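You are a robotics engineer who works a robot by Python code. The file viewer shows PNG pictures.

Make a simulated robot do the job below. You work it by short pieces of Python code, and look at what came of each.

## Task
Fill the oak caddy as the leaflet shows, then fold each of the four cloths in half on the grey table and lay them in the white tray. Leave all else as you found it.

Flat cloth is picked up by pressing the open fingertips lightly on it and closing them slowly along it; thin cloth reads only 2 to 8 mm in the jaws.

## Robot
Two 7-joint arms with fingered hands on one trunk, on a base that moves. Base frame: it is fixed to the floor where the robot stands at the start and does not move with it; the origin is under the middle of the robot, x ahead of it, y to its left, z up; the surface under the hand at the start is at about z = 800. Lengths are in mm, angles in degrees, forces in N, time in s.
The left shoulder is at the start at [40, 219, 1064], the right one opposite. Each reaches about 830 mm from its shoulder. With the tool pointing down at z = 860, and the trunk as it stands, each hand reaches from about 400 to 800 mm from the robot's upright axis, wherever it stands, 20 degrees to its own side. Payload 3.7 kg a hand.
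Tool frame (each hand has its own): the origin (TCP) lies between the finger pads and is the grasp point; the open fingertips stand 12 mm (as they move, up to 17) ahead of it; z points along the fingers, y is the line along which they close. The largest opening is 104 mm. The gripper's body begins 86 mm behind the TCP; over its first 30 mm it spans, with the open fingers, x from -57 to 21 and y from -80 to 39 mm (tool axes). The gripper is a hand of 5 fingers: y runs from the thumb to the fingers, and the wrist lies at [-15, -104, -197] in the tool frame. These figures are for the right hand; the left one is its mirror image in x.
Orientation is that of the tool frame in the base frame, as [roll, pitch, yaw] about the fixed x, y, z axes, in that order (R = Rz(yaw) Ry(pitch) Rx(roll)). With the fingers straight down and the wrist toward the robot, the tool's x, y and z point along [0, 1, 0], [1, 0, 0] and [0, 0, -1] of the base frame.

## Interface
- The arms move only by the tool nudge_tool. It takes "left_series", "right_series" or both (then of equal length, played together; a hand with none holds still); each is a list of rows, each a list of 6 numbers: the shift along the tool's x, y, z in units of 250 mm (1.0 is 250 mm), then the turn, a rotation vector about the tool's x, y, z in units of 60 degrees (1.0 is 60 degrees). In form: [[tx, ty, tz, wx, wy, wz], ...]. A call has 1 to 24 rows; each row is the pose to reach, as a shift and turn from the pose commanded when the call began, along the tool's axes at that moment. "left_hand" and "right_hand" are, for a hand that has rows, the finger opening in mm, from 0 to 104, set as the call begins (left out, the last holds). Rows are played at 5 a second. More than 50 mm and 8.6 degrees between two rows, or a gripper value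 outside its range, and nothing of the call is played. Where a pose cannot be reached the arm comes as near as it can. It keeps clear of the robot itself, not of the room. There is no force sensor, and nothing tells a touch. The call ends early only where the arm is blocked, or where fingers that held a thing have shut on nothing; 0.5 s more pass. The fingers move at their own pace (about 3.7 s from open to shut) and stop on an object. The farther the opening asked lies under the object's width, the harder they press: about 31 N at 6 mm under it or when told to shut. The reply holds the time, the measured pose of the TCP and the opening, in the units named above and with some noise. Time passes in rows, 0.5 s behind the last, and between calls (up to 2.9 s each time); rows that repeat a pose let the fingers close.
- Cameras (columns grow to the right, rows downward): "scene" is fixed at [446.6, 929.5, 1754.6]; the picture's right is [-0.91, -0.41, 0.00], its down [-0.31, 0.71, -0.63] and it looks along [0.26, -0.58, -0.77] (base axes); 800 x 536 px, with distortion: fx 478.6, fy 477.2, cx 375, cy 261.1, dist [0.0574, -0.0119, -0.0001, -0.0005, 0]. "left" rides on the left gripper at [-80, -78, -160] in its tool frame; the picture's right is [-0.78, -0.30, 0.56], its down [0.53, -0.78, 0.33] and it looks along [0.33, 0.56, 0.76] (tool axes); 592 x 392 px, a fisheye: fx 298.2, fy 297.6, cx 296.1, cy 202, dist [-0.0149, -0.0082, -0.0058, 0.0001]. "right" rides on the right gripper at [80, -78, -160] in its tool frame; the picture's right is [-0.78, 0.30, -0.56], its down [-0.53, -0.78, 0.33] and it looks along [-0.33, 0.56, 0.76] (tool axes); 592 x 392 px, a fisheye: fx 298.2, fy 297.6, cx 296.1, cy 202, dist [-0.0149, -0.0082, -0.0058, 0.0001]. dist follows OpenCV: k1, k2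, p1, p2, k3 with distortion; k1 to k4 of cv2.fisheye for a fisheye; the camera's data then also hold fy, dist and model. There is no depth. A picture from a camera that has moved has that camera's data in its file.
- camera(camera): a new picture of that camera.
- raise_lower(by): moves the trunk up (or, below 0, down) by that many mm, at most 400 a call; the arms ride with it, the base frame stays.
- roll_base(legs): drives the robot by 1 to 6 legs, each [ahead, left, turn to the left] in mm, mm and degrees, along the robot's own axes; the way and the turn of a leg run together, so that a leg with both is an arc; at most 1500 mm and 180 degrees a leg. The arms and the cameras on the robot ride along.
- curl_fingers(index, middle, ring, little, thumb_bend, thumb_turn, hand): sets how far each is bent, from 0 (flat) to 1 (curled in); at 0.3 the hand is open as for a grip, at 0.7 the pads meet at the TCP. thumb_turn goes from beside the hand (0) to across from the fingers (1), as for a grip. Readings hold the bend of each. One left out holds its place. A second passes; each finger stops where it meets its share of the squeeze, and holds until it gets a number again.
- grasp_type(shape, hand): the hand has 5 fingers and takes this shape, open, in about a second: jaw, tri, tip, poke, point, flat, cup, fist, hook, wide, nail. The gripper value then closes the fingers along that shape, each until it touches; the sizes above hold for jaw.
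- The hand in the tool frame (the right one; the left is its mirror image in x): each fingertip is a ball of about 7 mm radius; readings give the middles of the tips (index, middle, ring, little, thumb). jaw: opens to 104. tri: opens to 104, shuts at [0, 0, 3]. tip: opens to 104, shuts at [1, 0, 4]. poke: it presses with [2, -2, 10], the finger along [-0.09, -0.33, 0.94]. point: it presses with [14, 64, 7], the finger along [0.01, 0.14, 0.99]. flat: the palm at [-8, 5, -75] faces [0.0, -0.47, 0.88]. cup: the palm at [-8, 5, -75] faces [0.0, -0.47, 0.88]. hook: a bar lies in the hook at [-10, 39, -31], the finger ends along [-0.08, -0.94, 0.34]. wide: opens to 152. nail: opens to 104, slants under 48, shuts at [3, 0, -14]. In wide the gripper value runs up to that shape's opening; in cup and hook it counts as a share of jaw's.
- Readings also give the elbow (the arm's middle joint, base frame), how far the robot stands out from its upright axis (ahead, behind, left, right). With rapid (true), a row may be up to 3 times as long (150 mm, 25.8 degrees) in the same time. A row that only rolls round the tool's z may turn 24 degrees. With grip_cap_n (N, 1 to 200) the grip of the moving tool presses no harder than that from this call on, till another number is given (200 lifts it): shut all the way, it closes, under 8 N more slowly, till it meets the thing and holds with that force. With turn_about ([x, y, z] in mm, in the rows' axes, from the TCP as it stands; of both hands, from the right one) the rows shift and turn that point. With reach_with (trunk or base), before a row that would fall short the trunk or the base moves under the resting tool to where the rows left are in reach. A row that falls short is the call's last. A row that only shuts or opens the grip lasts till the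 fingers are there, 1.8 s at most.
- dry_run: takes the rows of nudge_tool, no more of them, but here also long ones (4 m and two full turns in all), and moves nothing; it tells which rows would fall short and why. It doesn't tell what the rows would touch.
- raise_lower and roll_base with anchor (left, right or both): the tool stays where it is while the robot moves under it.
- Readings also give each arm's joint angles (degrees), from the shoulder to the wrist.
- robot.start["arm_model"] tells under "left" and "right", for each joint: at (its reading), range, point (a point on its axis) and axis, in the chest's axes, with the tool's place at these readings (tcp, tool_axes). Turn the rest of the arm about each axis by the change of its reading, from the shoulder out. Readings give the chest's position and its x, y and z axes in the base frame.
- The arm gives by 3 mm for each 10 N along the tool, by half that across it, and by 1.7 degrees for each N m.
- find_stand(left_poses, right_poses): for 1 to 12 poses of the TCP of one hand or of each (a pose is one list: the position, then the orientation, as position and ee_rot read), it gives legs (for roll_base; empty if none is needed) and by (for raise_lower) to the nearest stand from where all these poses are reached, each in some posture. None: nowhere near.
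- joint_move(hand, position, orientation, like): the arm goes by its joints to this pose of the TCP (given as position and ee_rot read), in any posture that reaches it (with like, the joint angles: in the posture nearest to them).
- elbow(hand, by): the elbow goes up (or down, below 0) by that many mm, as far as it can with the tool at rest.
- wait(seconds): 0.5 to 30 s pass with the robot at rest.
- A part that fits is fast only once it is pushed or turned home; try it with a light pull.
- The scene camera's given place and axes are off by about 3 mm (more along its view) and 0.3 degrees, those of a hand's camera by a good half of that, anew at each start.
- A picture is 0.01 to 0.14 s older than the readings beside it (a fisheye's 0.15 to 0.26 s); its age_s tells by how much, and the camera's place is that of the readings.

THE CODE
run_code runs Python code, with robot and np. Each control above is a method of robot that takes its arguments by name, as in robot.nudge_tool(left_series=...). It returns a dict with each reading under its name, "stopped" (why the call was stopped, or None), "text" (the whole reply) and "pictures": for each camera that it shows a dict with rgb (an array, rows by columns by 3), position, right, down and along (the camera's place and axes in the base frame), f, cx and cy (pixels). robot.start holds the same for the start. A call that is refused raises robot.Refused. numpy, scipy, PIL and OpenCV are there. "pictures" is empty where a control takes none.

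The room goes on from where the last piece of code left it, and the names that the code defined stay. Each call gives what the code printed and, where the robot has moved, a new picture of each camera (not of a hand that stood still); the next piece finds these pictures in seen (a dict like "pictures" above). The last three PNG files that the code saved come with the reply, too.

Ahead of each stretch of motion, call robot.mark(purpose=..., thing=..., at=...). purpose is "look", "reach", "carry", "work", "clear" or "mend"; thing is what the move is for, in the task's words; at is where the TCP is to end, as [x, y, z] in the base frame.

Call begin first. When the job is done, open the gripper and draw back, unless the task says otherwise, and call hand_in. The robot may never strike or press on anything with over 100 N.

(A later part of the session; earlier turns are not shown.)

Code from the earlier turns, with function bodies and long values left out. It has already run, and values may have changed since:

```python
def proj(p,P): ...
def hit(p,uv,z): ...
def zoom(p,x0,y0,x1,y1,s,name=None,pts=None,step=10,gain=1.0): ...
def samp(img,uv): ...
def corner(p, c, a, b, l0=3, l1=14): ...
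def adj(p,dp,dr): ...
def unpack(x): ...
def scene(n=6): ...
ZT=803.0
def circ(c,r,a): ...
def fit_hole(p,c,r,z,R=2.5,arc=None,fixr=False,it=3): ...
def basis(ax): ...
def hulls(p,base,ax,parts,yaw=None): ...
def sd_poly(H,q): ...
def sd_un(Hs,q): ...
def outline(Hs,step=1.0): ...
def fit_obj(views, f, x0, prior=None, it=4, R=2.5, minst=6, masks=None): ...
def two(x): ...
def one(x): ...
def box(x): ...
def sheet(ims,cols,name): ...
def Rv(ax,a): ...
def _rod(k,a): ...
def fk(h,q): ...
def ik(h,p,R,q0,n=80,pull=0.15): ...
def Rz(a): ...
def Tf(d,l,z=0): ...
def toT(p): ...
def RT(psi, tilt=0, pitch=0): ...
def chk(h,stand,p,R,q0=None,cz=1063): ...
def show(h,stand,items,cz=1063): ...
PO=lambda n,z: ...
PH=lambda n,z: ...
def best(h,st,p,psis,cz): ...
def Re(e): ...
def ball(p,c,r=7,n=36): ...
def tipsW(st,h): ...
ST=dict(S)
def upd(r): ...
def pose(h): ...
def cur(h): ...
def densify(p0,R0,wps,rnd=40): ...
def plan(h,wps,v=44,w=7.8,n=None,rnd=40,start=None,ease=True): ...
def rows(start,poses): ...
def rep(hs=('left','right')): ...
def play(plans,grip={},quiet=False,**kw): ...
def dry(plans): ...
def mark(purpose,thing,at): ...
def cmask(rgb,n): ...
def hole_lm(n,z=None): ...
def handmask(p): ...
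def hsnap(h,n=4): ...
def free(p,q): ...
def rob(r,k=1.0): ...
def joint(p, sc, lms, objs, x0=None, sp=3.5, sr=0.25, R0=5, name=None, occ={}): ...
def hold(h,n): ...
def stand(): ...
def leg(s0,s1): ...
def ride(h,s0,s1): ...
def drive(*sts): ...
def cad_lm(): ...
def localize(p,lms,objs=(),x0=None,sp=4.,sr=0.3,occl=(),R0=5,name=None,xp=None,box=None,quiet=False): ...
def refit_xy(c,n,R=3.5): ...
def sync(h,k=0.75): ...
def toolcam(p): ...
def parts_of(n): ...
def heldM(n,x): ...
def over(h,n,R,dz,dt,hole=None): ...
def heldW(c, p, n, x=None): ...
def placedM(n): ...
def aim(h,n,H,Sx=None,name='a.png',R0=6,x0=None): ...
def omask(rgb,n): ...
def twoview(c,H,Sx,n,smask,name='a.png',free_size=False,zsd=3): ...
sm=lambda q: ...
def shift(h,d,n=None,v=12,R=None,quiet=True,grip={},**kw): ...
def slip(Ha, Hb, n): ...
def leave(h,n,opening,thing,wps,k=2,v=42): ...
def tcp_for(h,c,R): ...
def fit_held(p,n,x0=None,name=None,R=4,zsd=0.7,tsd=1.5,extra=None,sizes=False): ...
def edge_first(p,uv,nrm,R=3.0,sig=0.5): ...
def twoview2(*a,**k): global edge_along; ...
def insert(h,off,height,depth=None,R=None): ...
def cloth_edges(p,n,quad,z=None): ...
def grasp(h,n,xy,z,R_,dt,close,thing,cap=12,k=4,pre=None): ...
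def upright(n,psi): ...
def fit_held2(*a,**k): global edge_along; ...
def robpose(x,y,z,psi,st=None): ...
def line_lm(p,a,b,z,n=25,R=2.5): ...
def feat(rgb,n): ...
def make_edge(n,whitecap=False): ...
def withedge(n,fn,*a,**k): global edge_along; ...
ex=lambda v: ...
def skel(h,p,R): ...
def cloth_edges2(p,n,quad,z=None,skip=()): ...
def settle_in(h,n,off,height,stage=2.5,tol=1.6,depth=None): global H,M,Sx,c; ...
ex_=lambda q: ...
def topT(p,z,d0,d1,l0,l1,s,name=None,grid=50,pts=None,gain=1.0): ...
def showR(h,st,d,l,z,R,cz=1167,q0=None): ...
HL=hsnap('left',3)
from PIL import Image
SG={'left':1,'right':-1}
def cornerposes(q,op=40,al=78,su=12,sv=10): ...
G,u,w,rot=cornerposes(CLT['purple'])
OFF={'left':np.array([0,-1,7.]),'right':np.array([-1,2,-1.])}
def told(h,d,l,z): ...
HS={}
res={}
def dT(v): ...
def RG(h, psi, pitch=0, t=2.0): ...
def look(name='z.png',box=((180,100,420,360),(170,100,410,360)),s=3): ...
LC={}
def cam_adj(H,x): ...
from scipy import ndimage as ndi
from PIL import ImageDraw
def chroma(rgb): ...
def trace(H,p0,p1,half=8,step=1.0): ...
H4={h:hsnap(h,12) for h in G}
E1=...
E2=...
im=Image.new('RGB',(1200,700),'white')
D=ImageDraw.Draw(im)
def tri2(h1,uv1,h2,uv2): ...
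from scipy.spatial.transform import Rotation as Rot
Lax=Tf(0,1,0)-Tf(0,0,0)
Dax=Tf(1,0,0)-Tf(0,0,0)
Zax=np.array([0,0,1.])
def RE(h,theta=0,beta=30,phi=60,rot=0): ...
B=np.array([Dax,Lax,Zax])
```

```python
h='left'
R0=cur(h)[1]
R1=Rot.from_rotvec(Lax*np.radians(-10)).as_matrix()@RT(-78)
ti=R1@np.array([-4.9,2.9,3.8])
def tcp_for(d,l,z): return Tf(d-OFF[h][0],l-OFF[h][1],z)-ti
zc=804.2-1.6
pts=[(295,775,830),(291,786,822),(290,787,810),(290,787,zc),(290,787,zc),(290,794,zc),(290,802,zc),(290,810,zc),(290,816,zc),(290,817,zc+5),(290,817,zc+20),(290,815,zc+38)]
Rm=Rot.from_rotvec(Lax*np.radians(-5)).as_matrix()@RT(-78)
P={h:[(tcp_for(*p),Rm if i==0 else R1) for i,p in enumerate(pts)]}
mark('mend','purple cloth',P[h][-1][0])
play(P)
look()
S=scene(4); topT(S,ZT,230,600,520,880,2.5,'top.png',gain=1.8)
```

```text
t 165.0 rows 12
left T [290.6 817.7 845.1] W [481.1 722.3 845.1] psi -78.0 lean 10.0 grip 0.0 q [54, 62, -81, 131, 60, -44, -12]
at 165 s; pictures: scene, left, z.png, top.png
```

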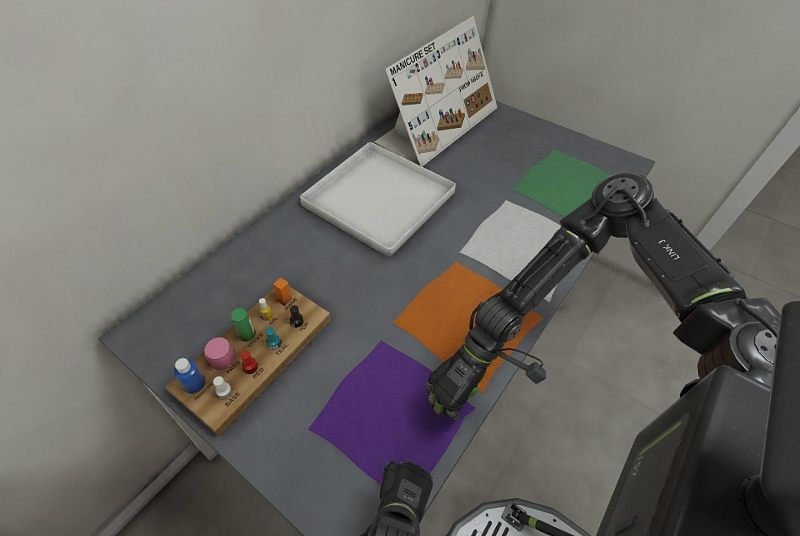

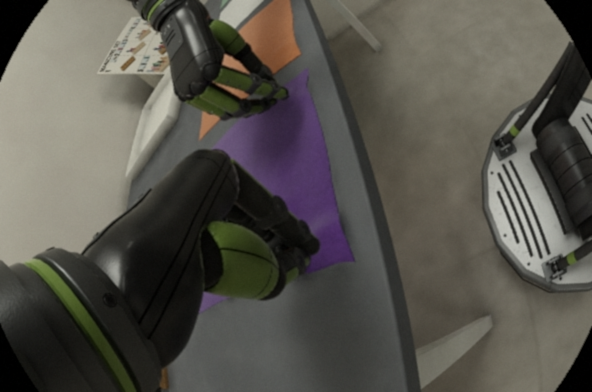

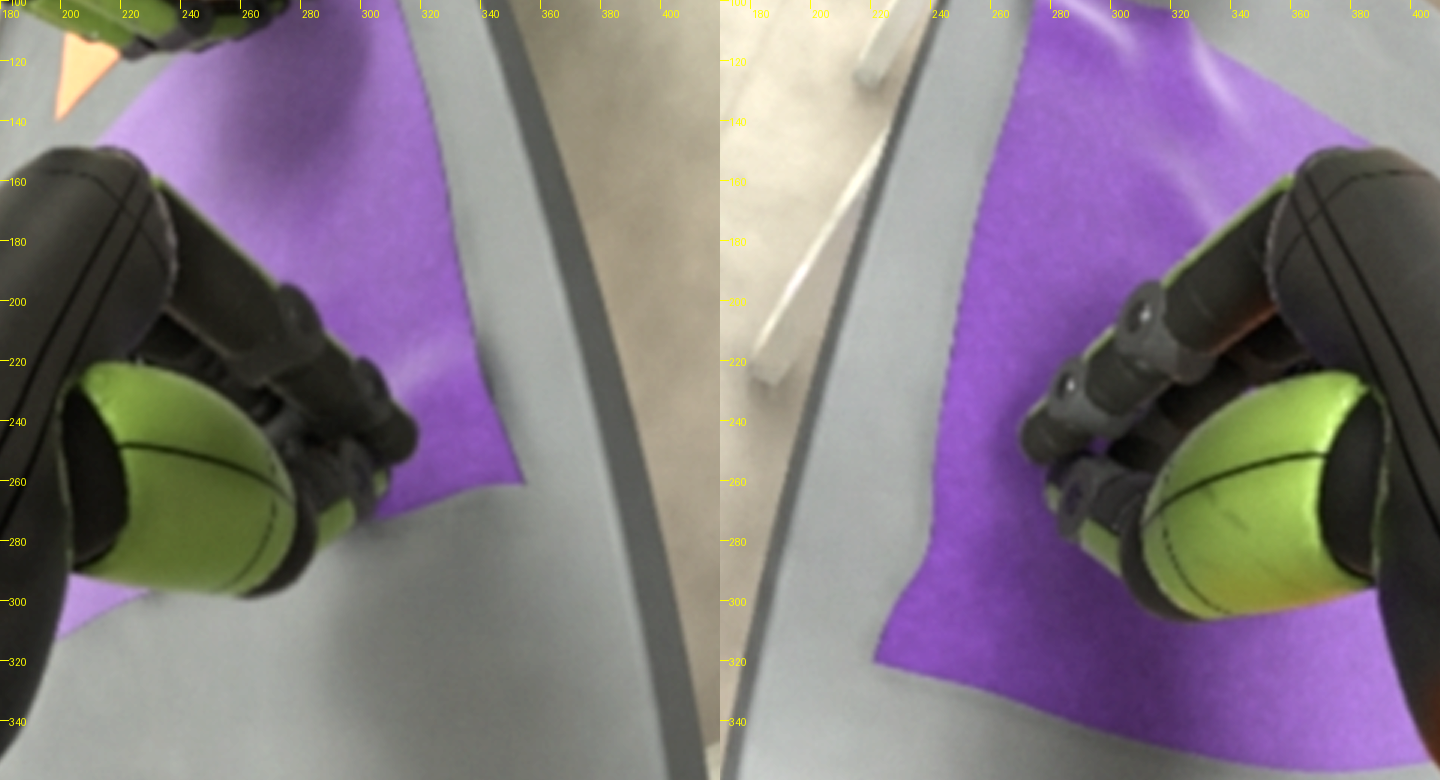

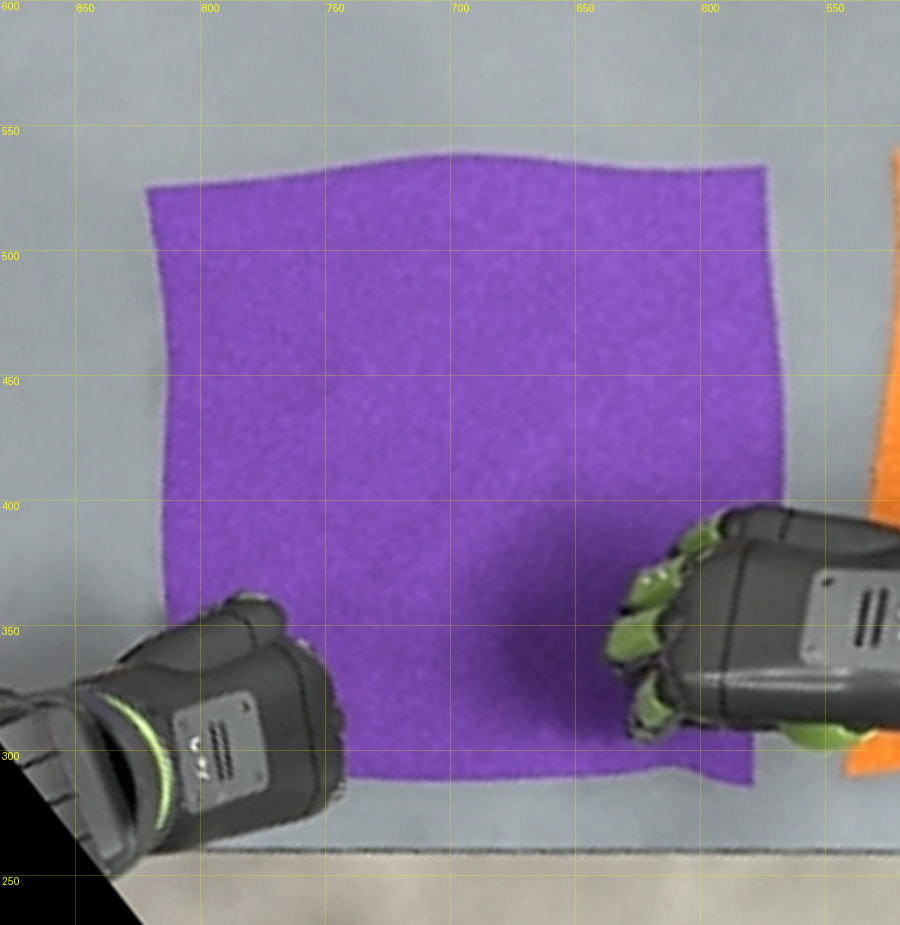

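```python
C=cam_adj(HS['left'],res['left'][1])
print(np.round(toT(hit(C,(355,261.3),804)),1))
mark('mend','purple cloth',Tf(170,610,839))
drive((-185,696,0))
print(stand())
S=scene(6); topT(S,ZT,230,600,520,880,2.5,'top.png',gain=1.8)
```

```text
[282.9 819.3 804. ]
t 167.2 stopped None stand [-179.   698.4    0. ] chest [-8.2, 720.4, 1172.0]
left T [154.3 816.  845.1] W [348.4 753.8 845.1] psi -78.6 lean 10.0 grip 0.0 q [54, 62, -81, 131, 60, -44, -12]
right T [175.1 626.5 838.6] W [322.5 565.  838.6] psi 77.7 lean 2.0 grip 0.0 q [91, 44, -119, 118, 80, -28, -4]
[-179.   698.4    0. ]
at 167 s; pictures: scene, right, left, top.png
```

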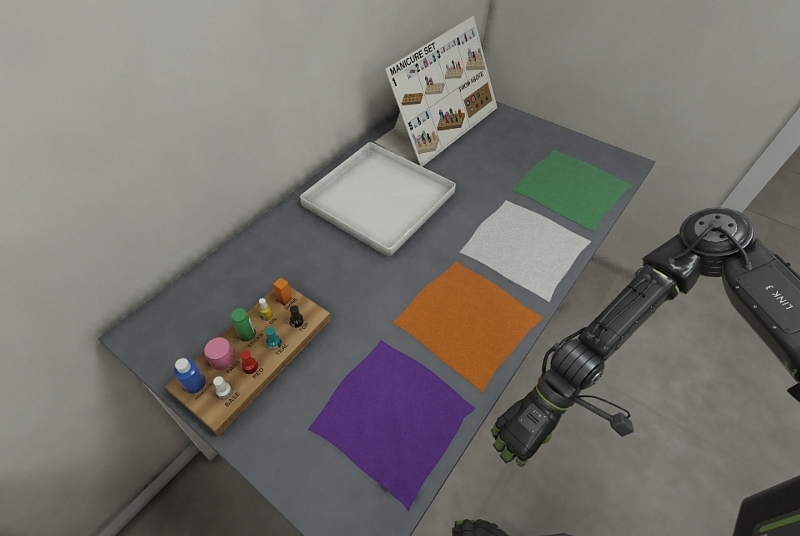

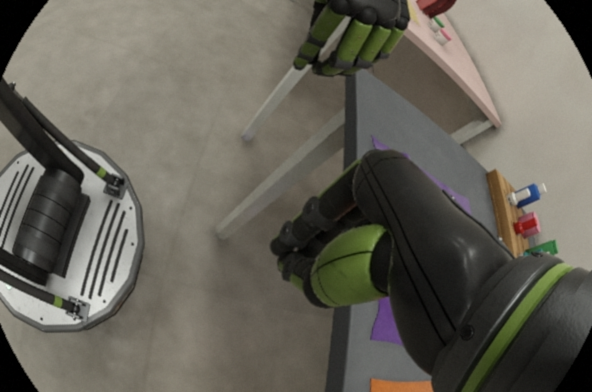

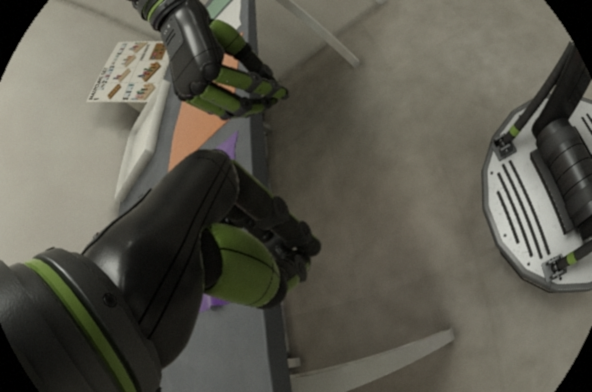

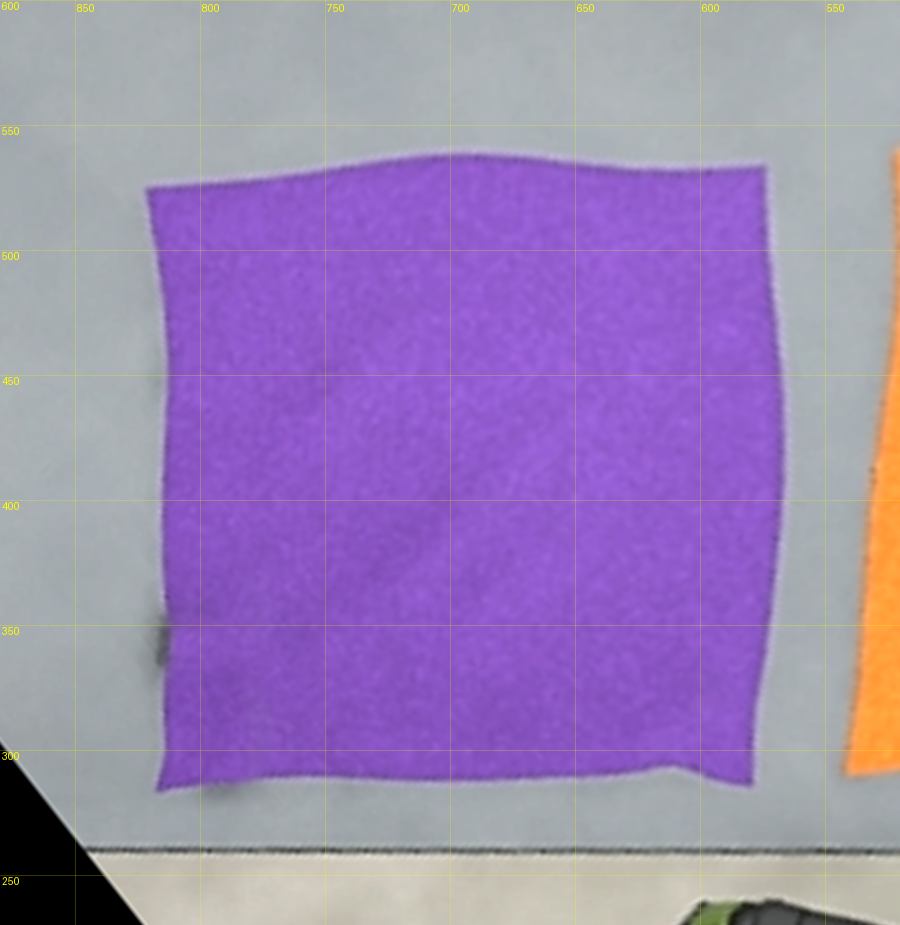

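```python
for h in ('left','right'): hsnap(h,1); HS[h]=hsnap(h,8)
sheet([zoom(HS['left'],230,0,350,392,3,gain=2,step=20),zoom(HS['right'],280,0,400,392,3,gain=2,step=20)],2,'z.png')
def hitd(H,uv,d):
    o=toT(H['position']); q=toT(hit(H,uv,700)); t=(d-o[0])/(q[0]-o[0]); return np.round(o+t*(q-o),1)
for h in G: LC[h]=cam_adj(HS[h],res[h][1]); print(np.round(toT(LC[h]['position'])))
for uv in ((262,330),(283,330),(267,380),(290,380),(293,362),(300,362)):
    print(uv,np.round(toT(hit(LC['left'],uv,803)),1),hitd(LC['left'],uv,260.5),hitd(LC['left'],uv,300))
for uv in ((356,130),(345,130),(350,330),(333,330)):
    print(uv,np.round(toT(hit(LC['right'],uv,803)),1),hitd(LC['right'],uv,260.5))
```

```text
[ 36. 877. 992.]
[  84.  564. 1000.]
(262, 330) [261.9 852.1 803. ] [260.5 852.2 804.2] [300.  847.9 771.2]
(283, 330) [232.9 855.8 803. ] [260.5 852.8 776.5] [300.  848.6 738.6]
(267, 380) [263.5 902.7 803. ] [260.5 902.3 805.5] [300.  906.8 772.7]
(290, 380) [232.4 902.8 803. ] [260.5 906.5 775.9] [300.  911.8 738. ]
(293, 362) [225.6 886.2 803. ] [260.5 887.9 768.3] [300.  889.9 729. ]
(300, 362) [217.4 886.8 803. ] [260.5 889.1 758.1] [300.  891.3 717. ]
(356, 130) [258.8 811.2 803. ] [260.5 813.6 801.1]
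(345, 130) [241.9 800.6 803. ] [260.5 828.4 779.7]
(350, 330) [260.  586.2 803. ] [260.5 586.2 802.5]
(333, 330) [241.2 584.3 803. ] [260.5 586.8 778.9]
at 167 s; pictures: z.png
```

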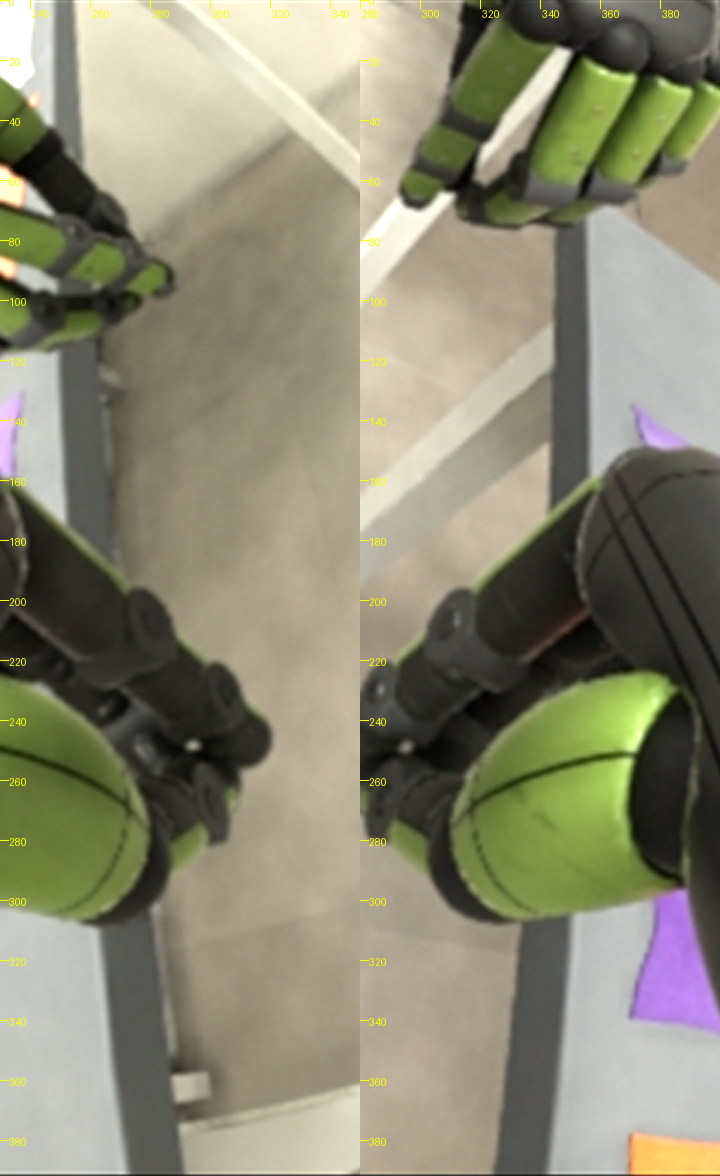

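```python
DE=260.5
def tipsT(h,op):
    s=-SG[h]; g=op/2+7
    return dict(index=np.array([6*s,g,4.3]),middle=np.array([-11*s,g,3.7]),ring=np.array([-28*s,g,0]),thumb=np.array([0,-g-0.5,2.5]))
def tcp_mid(h,R,op,d,l,z,which='middle'):
    # told TCP that puts that fingertip's centre at true (d,l,z)
    return told(h,d,l,z)-R@tipsT(h,op)[which]
OFF={'left':np.array([1.5,0.5,6.2]),'right':np.array([-2.,0,-1.1])}
CUR={'left':(284.5,816.5),'right':(286.5,579.5)}
OPG=50
P={}
for h in G:
    R=RE(h); d,l=CUR[h]
    P[h]=plan(h,[(tcp_mid(h,R,OPG,238,l-SG[h]*11,821),R)])
n=max(len(v) for v in P.values())
for h in G:
    R=RE(h); d,l=CUR[h]
    P[h]=plan(h,[(tcp_mid(h,R,OPG,238,l-SG[h]*11,821),R)],n=n)
    print(h,np.round([toT(p[0]) for p in P[h]][::3]))
print(n); dry(P)
```

```text
left [[157. 815. 843.]
 [174. 812. 827.]
 [191. 809. 811.]
 [208. 806. 795.]]
right [[177. 625. 837.]
 [189. 615. 825.]
 [201. 605. 813.]
 [213. 594. 801.]]
12
every row is in reach
left fingertips at the last pose, as now bent (base frame): [[402.0, 719.0, 789.0], [417.0, 733.0, 790.0], [425.0, 747.0, 792.0], [428.0, 764.0, 800.0], [405.0, 732.0, 786.0]]
right fingertips at the last pose, as now bent (base frame): [[360.0, 528.0, 798.0], [363.0, 510.0, 796.0], [365.0, 493.0, 800.0], [360.0, 476.0, 807.0], [355.0, 518.0, 793.0]]
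at 167 s; pictures: scene
```

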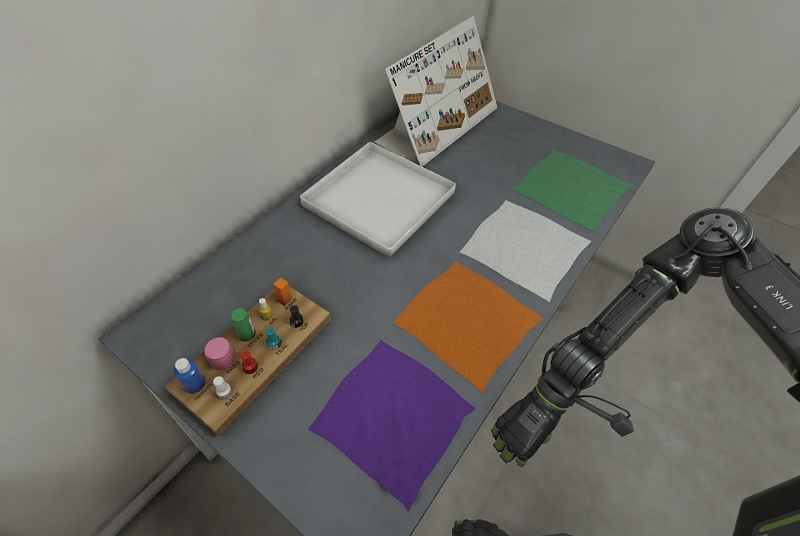

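```python
mark('reach','purple cloth',P['right'][-1][0])
play(P,{'left':OPG,'right':OPG})
for h in G:
    hsnap(h,1); HS[h]=hsnap(h,4)
    p,R=pose(h); print(h,np.round((np.array(tipsW(ST,h))-p)@R,1).tolist())
    print(np.round([toT(t) for t in tipsW(ST,h)],1).tolist())
S=scene(6)
pts=[t for h in G for t in tipsW(ST,h)]
zoom(S,400,380,560,536,5,'s.png',pts=pts,gain=1.6)
```

```text
t 170.7 rows 12
left T [214.8 804.4 789.1] W [404.3 727.8 789.1] psi -29.6 lean 60.1 grip 49.8 q [-20, 24, -20, 102, 0, 23, 15]
right T [219.3 590.2 796.9] W [356.5 519.  796.9] psi 30.4 lean 59.9 grip 49.5 q [-22, 18, -14, 104, -25, 22, 35]
left [[-5.7, 31.3, 3.7], [11.1, 31.7, 3.8], [26.8, 32.4, -0.1], [42.2, 34.0, -12.2], [1.3, -34.5, 2.0]]
[[228.3, 790.1, 814.4], [236.9, 804.5, 814.6], [242.2, 819.7, 817.1], [241.4, 837.9, 824.5], [202.0, 813.1, 758.2]]
right [[6.4, 32.0, 4.3], [-11.4, 32.3, 4.5], [-27.7, 32.9, 0.6], [-43.0, 34.4, -12.2], [0.1, -33.2, 3.4]]
[[233.2, 605.7, 822.4], [242.4, 590.5, 822.6], [247.9, 574.9, 825.2], [246.6, 556.5, 832.9], [207.5, 583.3, 766.5]]
Traceback (most recent call last):
  File "code104", line 9, in <module>
    zoom(S,400,380,560,536,5,'s.png',pts=pts,gain=1.6)
    ~~~~^^^^^^^^^^^^^^^^^^^^^^^^^^^^^^^^^^^^^^^^^^^^^^
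  File "code2", line 72, in zoom
    for u,v in pts:
        ^^^
ValueError: too many values to unpack (expected 2)
at 171 s; pictures: scene, right, left
```

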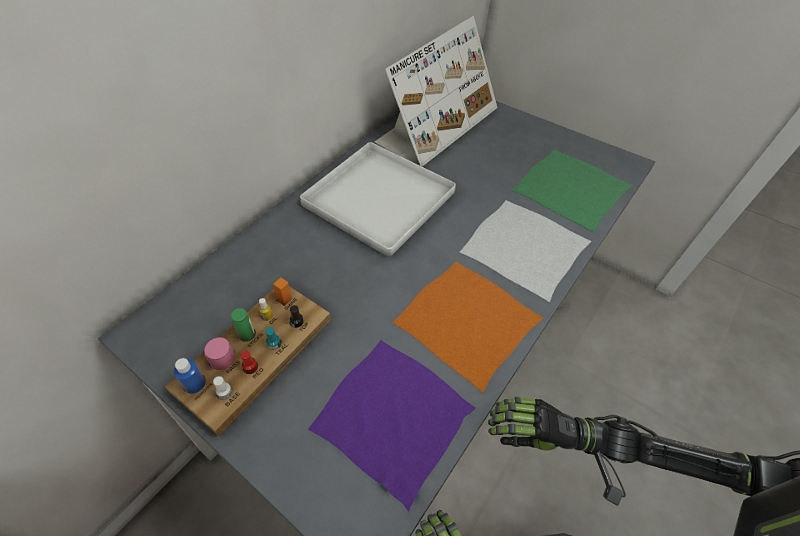

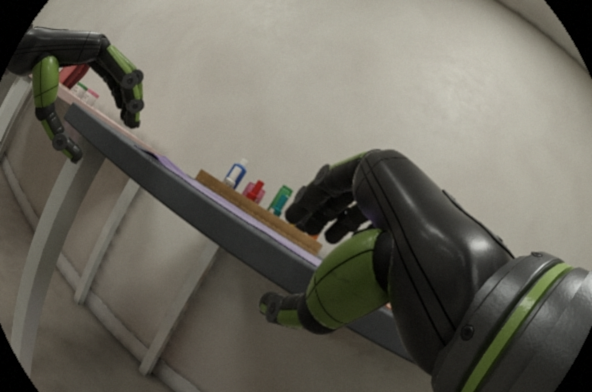

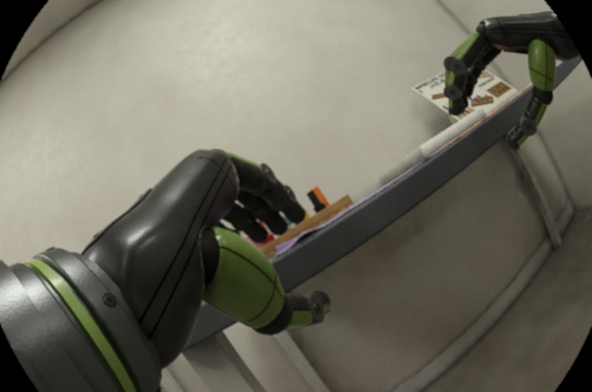

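```python
def uv(C,P3): return [tuple(np.ravel(proj(C,x))) for x in P3]
def tipsTrue(h): return [np.array(t)+Dax*OFF[h][0]+Lax*OFF[h][1]+Zax*OFF[h][2] for t in tipsW(ST,h)]
pts=tipsTrue('left')+tipsTrue('right')
a=zoom(S,475,385,545,455,10,None,pts=uv(S,pts),gain=1.8); b=zoom(S,400,466,470,536,10,None,pts=uv(S,pts),gain=1.8)
sheet([b,a],2,'s.png')
def camT(h,H): 
    o=Dax*OFF[h][0]+Lax*OFF[h][1]+Zax*OFF[h][2]; return adj(H,o,np.zeros(3))
ims=[]
for h in G:
    C=camT(h,HS[h]); print(np.round(toT(C['position']),1))
    E=[Tf(DE,l,z) for l in np.arange(300,960,15) for z in (803,778)]
    box=(220,0,592,330) if h=='left' else (0,0,372,330)
    ims.append(zoom(C,*box,3,f'z{h}.png',pts=uv(C,E+pts),gain=1.6,step=20))
```

```text
[ 22.3 824.2 807.7]
[ 23.6 570.2 808.6]
at 171 s; pictures: s.png, zleft.png, zright.png
```

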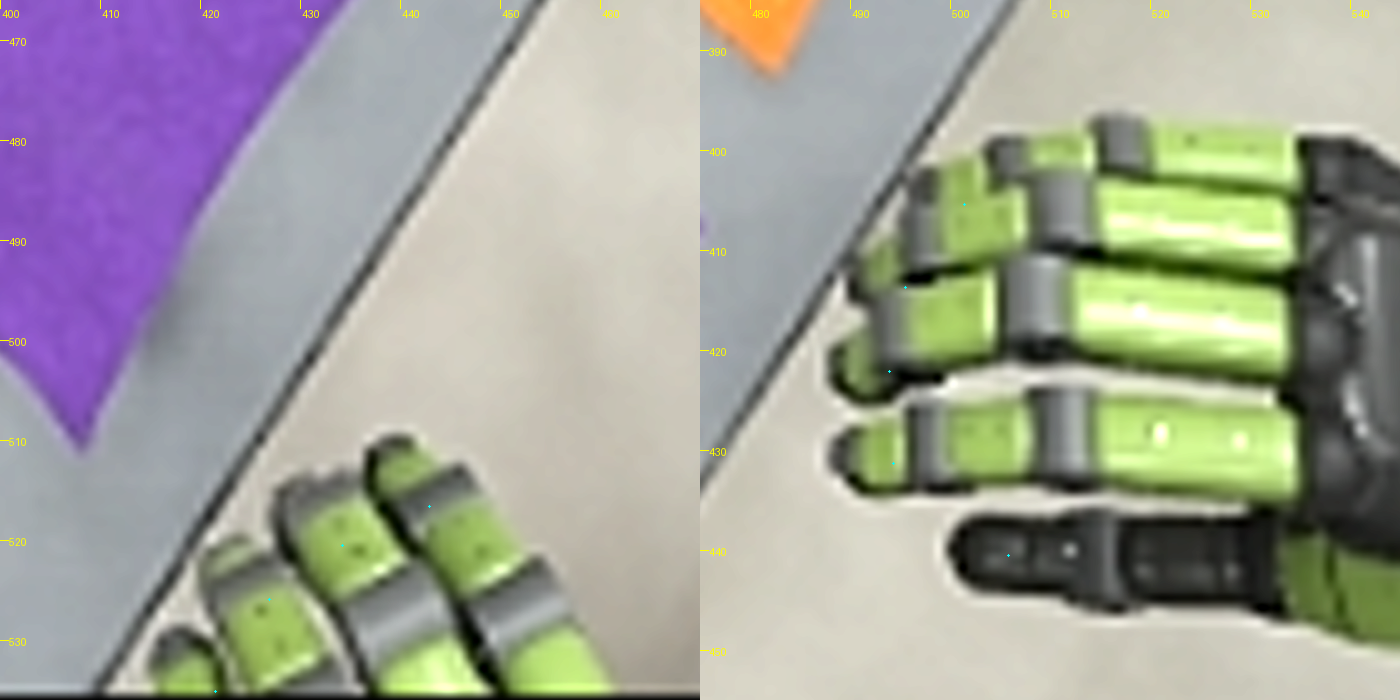

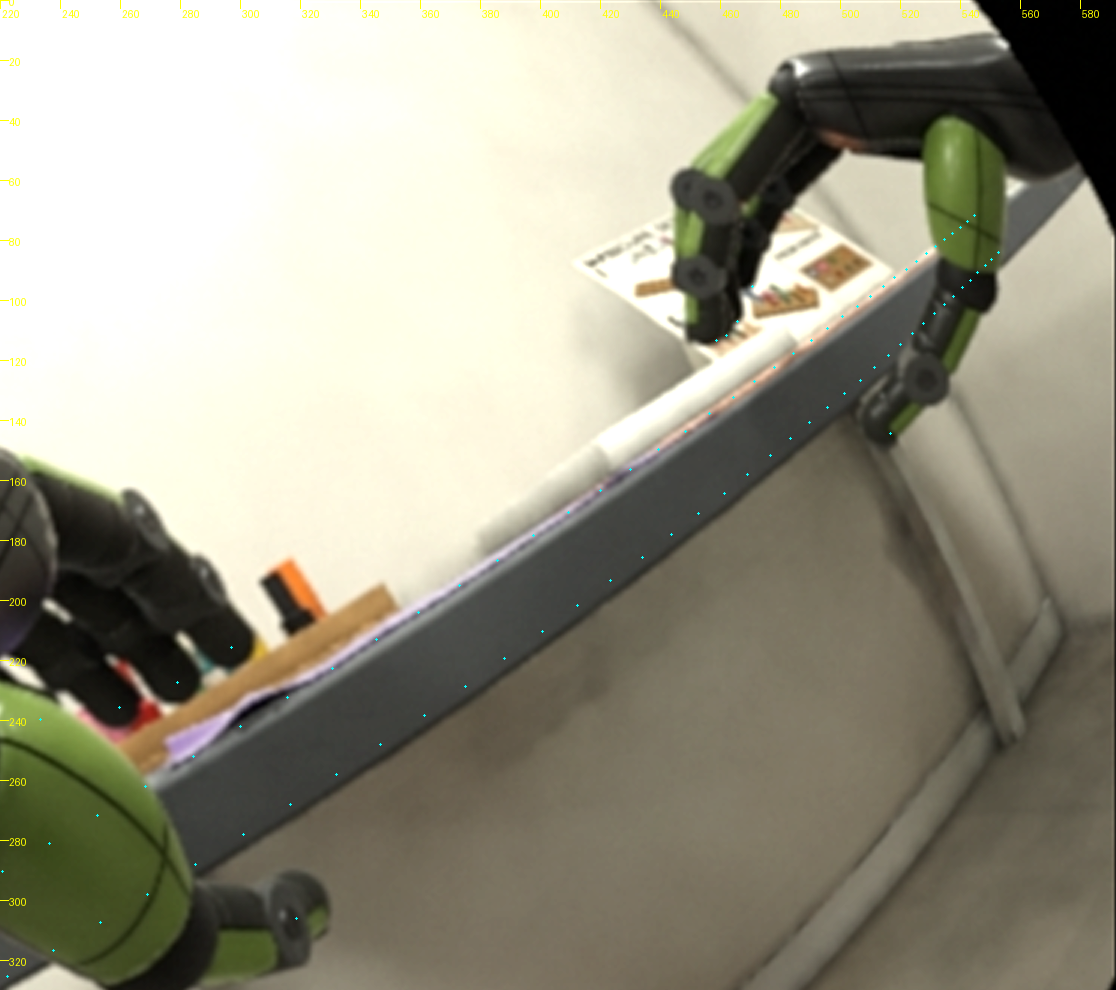

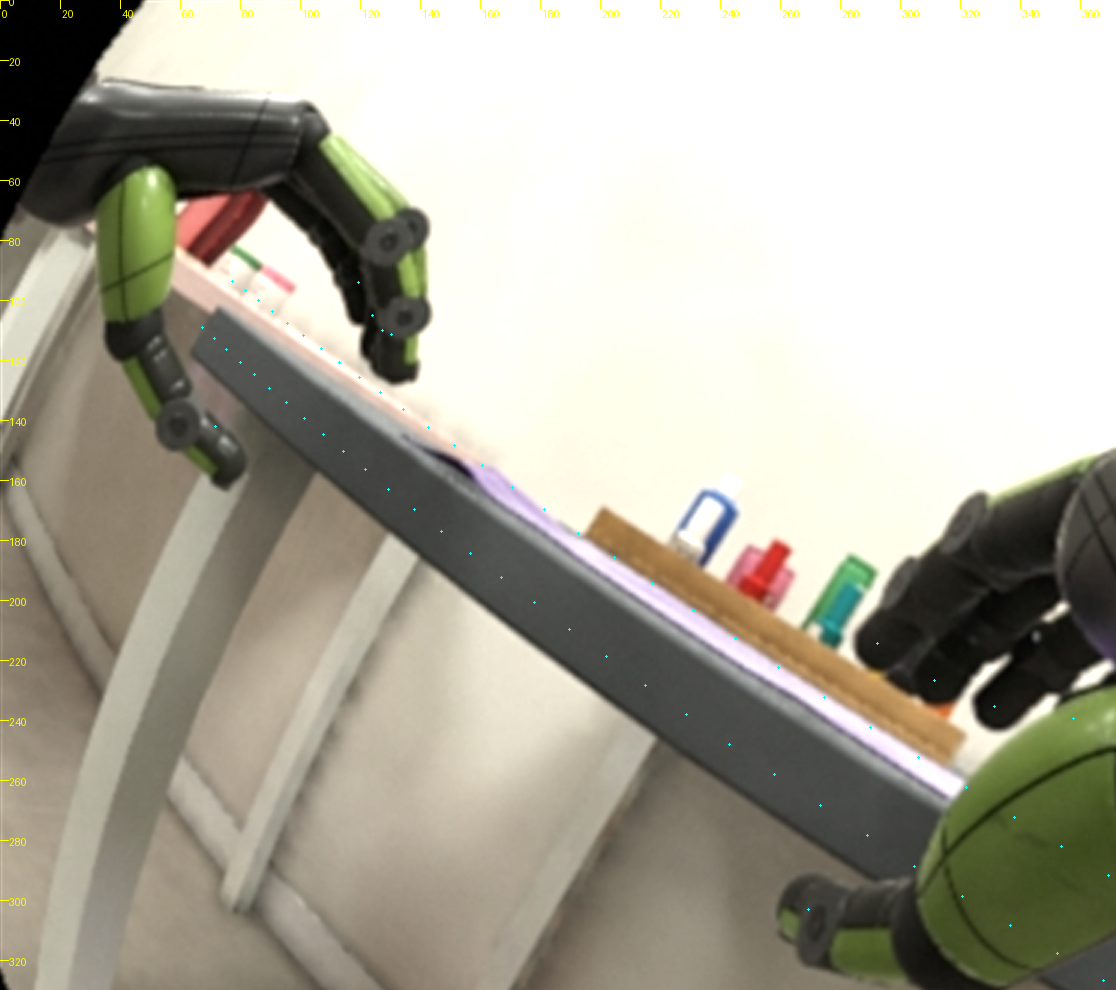

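```python
from scipy.optimize import least_squares
def gray(H): return H['rgb'].astype(float).mean(2)
def edge_obs(C,P3,half=14,sign=0):
    # search across the projected line for the strongest edge with given sign (along +z direction in picture)
    g=ndi.gaussian_filter(gray(C),0.6); out=[]
    for X in P3:
        a=np.ravel(proj(C,X)); t=np.ravel(proj(C,X+Lax*3))-a; t/=np.linalg.norm(t); n=np.array([-t[1],t[0]])
        if n@(np.ravel(proj(C,X+Zax*3))-a)<0: n=-n
        ks=np.arange(-half,half,0.1); q=a+ks[:,None]*n
        if not(3<a[0]<588 and 3<a[1]<388): continue
        v=ndi.map_coordinates(g,[q[:,1],q[:,0]],order=1,mode='nearest'); dv=np.gradient(v)*sign
        # first strong edge seen from the dark face
        idx=np.where((dv[1:-1]>=dv[:-2])&(dv[1:-1]>dv[2:])&(dv[1:-1]>0.35))[0]+1
        if len(idx)==0: continue
        k=idx[0] if sign>0 else idx[-1]
        out.append((X,q[k],n))
    return out
def fithands(HS,x0,extra,lr={'left':(420,800),'right':(620,930)},half=6):
    TP={h:np.array(tipsW(ST,h)) for h in G}; PC={h:pose(h)[0] for h in G}
    def camx(h,x):
        Rm=Rot.from_rotvec(np.radians(x[3:])).as_matrix(); c=np.array(HS[h]['position'])
        return adj(HS[h],PC[h]+Rm@(c-PC[h])+B.T@x[:3]-c,x[3:])
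    def tipx(h,x): return PC[h]+(TP[h]-PC[h])@Rot.from_rotvec(np.radians(x[3:])).as_matrix().T+B.T@x[:3]
    x=np.array(x0,float)
    for it in range(3):
        X={'left':x[:6],'right':x[6:]}; O={}
        for h in G:
            C=camx(h,X[h]); ls=np.arange(*lr[h],8)
            O[h]=edge_obs(C,[Tf(DE,l,803) for l in ls],half,1)+edge_obs(C,[Tf(DE,l,778) for l in ls],half,-1)
        def f(x):
            X={'left':x[:6],'right':x[6:]}; C={h:camx(h,X[h]) for h in G}; r=[]
            for h in G:
                A=proj(C[h],np.array([o[0] for o in O[h]]))
                r+=[0.5*(a-o[1])@o[2] for a,o in zip(A,O[h])]
                r+=list(X[h][:3]/8)+list(X[h][3:]/0.6)
            for cam,obj,px in extra:
                Pw=tipx(obj[0],X[obj[0]])[obj[1]] if isinstance(obj[0],str) else Tf(*obj)
                r+=list(np.ravel(proj(S if cam=='scene' else C[cam],Pw))-px)
            return np.array(r)
        s=least_squares(f,x,loss='soft_l1'); x=s.x
    print('fit',np.round(x,1),'extra res',np.round(s.fun[-2*len(extra):],1) if extra else '', 'n',{h:len(O[h]) for h in G},'med',np.median(np.abs(s.fun)).round(2))
    return x,{h:camx(h,x[:6] if h=='left' else x[6:]) for h in G}
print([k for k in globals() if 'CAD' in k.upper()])
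extra=[('right',(DE,951,803),(72.7,102.3)),('right',(DE,951,778),(64,117)),
('scene',('right',4),(503,440.3)),('scene',('right',0),(491.2,431)),('scene',('right',1),(491.2,422)),
('scene',('left',0),(440,512.7)),('scene',('left',2),(423.3,522.8)),('scene',('left',3),(418.3,532)),
('left',('right',0),(457,108)),('left',('right',4),(513,141)),('right',('left',0),(131,121)),('right',('left',4),(75,156))]
x,CC=fithands(HS,[1.5,.5,6,0,0,0,0,0,7,0,0,0],extra)
pts=[]
for h in G:
    E=[Tf(DE,l,z) for l in np.arange(300,960,15) for z in (803,778)]
    box=(220,0,592,330) if h=='left' else (0,0,372,330)
    zoom(CC[h],*box,3,f'z{h}.png',pts=uv(CC[h],E),gain=1.3,step=20)
```

```text
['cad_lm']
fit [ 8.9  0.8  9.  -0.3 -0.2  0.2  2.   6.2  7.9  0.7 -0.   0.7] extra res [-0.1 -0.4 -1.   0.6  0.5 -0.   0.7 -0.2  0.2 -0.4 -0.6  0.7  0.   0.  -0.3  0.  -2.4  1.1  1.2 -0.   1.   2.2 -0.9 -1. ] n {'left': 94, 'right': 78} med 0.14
at 171 s; pictures: zleft.png, zright.png
```

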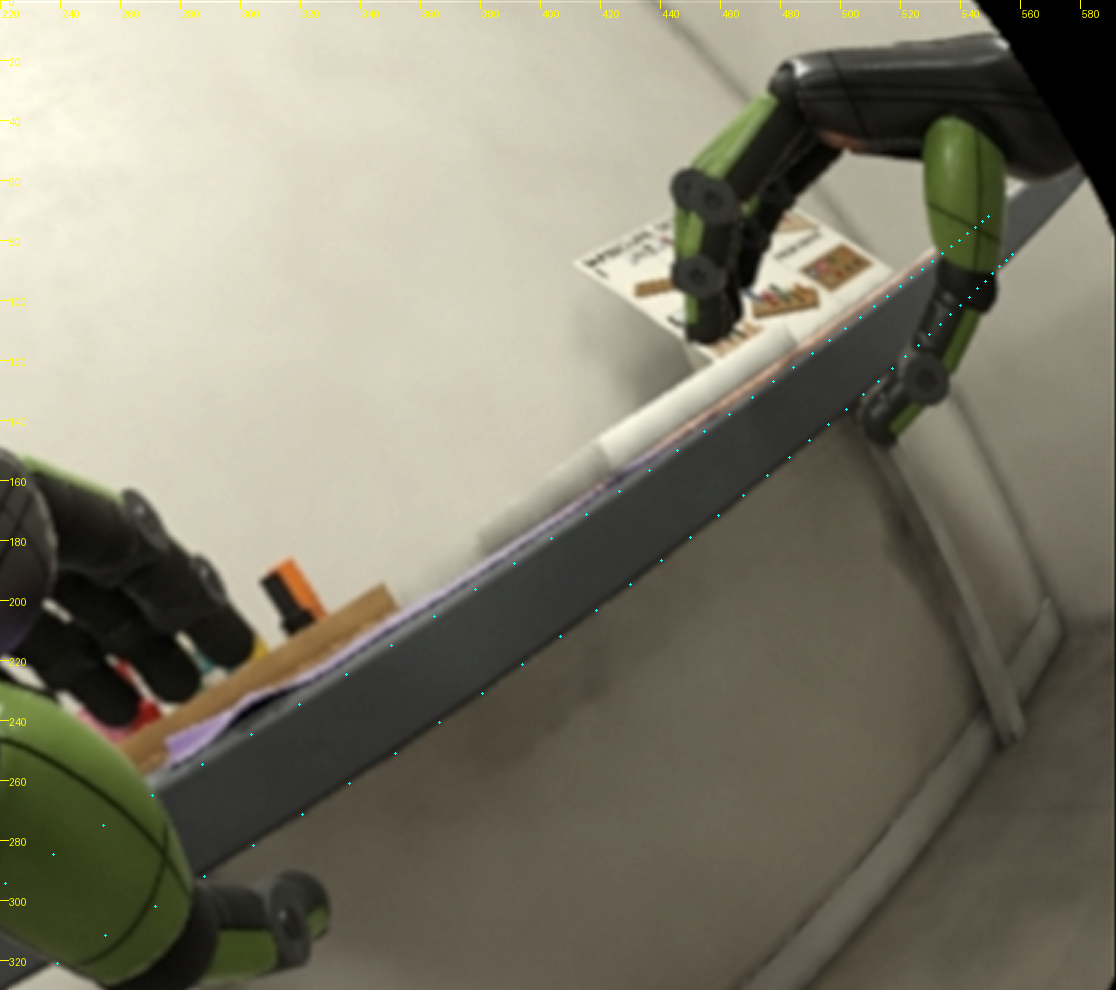

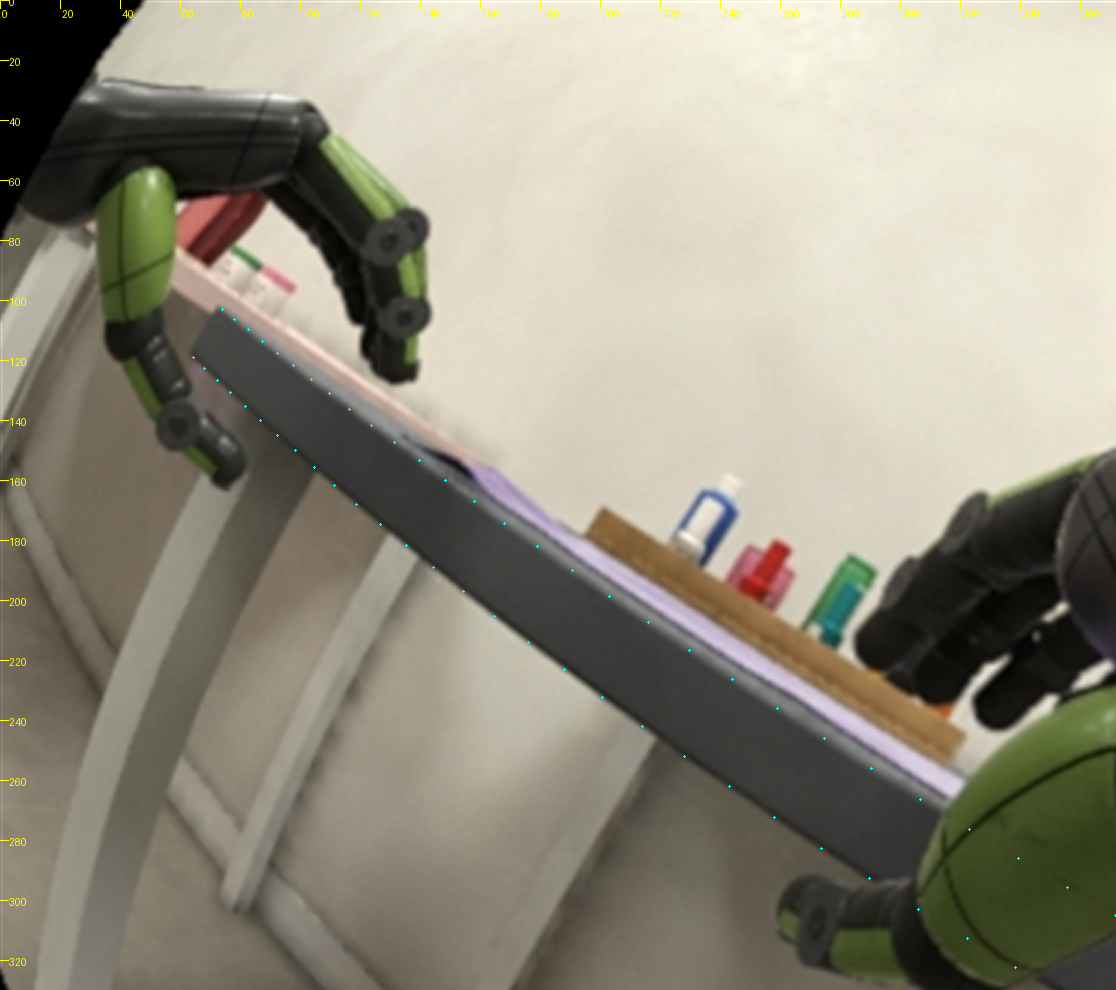

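```python
OFF={'left':np.array([7.5,0.8,9.]),'right':np.array([2.,6.,7.9])}
CUR={'left':(285,816.5),'right':(287,579.5)}
ZB=811.0
P={}
for h in G:
    R=RE(h); d,l=CUR[h]; l=l-SG[h]*11; d=d+23
    P[h]=[(tcp_mid(h,R,OPG,dd,l,z),R) for dd,z in ((255,821),(280,821),(d-6,820),(d,816),(d,811.5),(d,ZB-2))]
mark('reach','purple cloth',P['right'][-1][0])
play(P)
for h in G:
    print(h,'lag',np.round(B@(pose(h)[0]-cur(h)[0]),1),np.round((np.array(tipsW(ST,h))-pose(h)[0])@pose(h)[1],1).tolist())
look(box=((220,160,420,360),(170,160,370,360)),s=3.5)
S=scene(6); pts=tipsTrue('left')+tipsTrue('right')
sheet([zoom(S,375,455,455,535,9,None,pts=uv(S,pts),gain=1.8),zoom(S,440,370,520,450,9,None,pts=uv(S,pts),gain=1.8)],2,'s.png')
```

```text
t 172.4 rows 6
left T [278.7 804.6 775.2] W [466.3 712.5 775.2] psi -29.8 lean 60.2 grip 51.3 q [-7, 23, -24, 91, 0, 23, 18]
right T [286.8 584.1 777.4] W [420.4 496.6 777.4] psi 30.1 lean 60.2 grip 51.6 q [-9, 17, -15, 90, -23, 25, 37]
left lag [ 0.3 -0.1  1.1] [[-6.3, 33.7, 4.3], [11.8, 32.4, 3.8], [26.8, 32.4, -0.1], [42.2, 34.0, -12.2], [1.3, -34.5, 2.0]]
right lag [ 0.9 -0.4  2.2] [[6.3, 32.7, 4.0], [-10.6, 34.1, 4.2], [-27.7, 32.9, 0.6], [-43.0, 34.4, -12.2], [0.1, -33.2, 3.4]]
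at 172 s; pictures: scene, right, left, z.png, s.png
```

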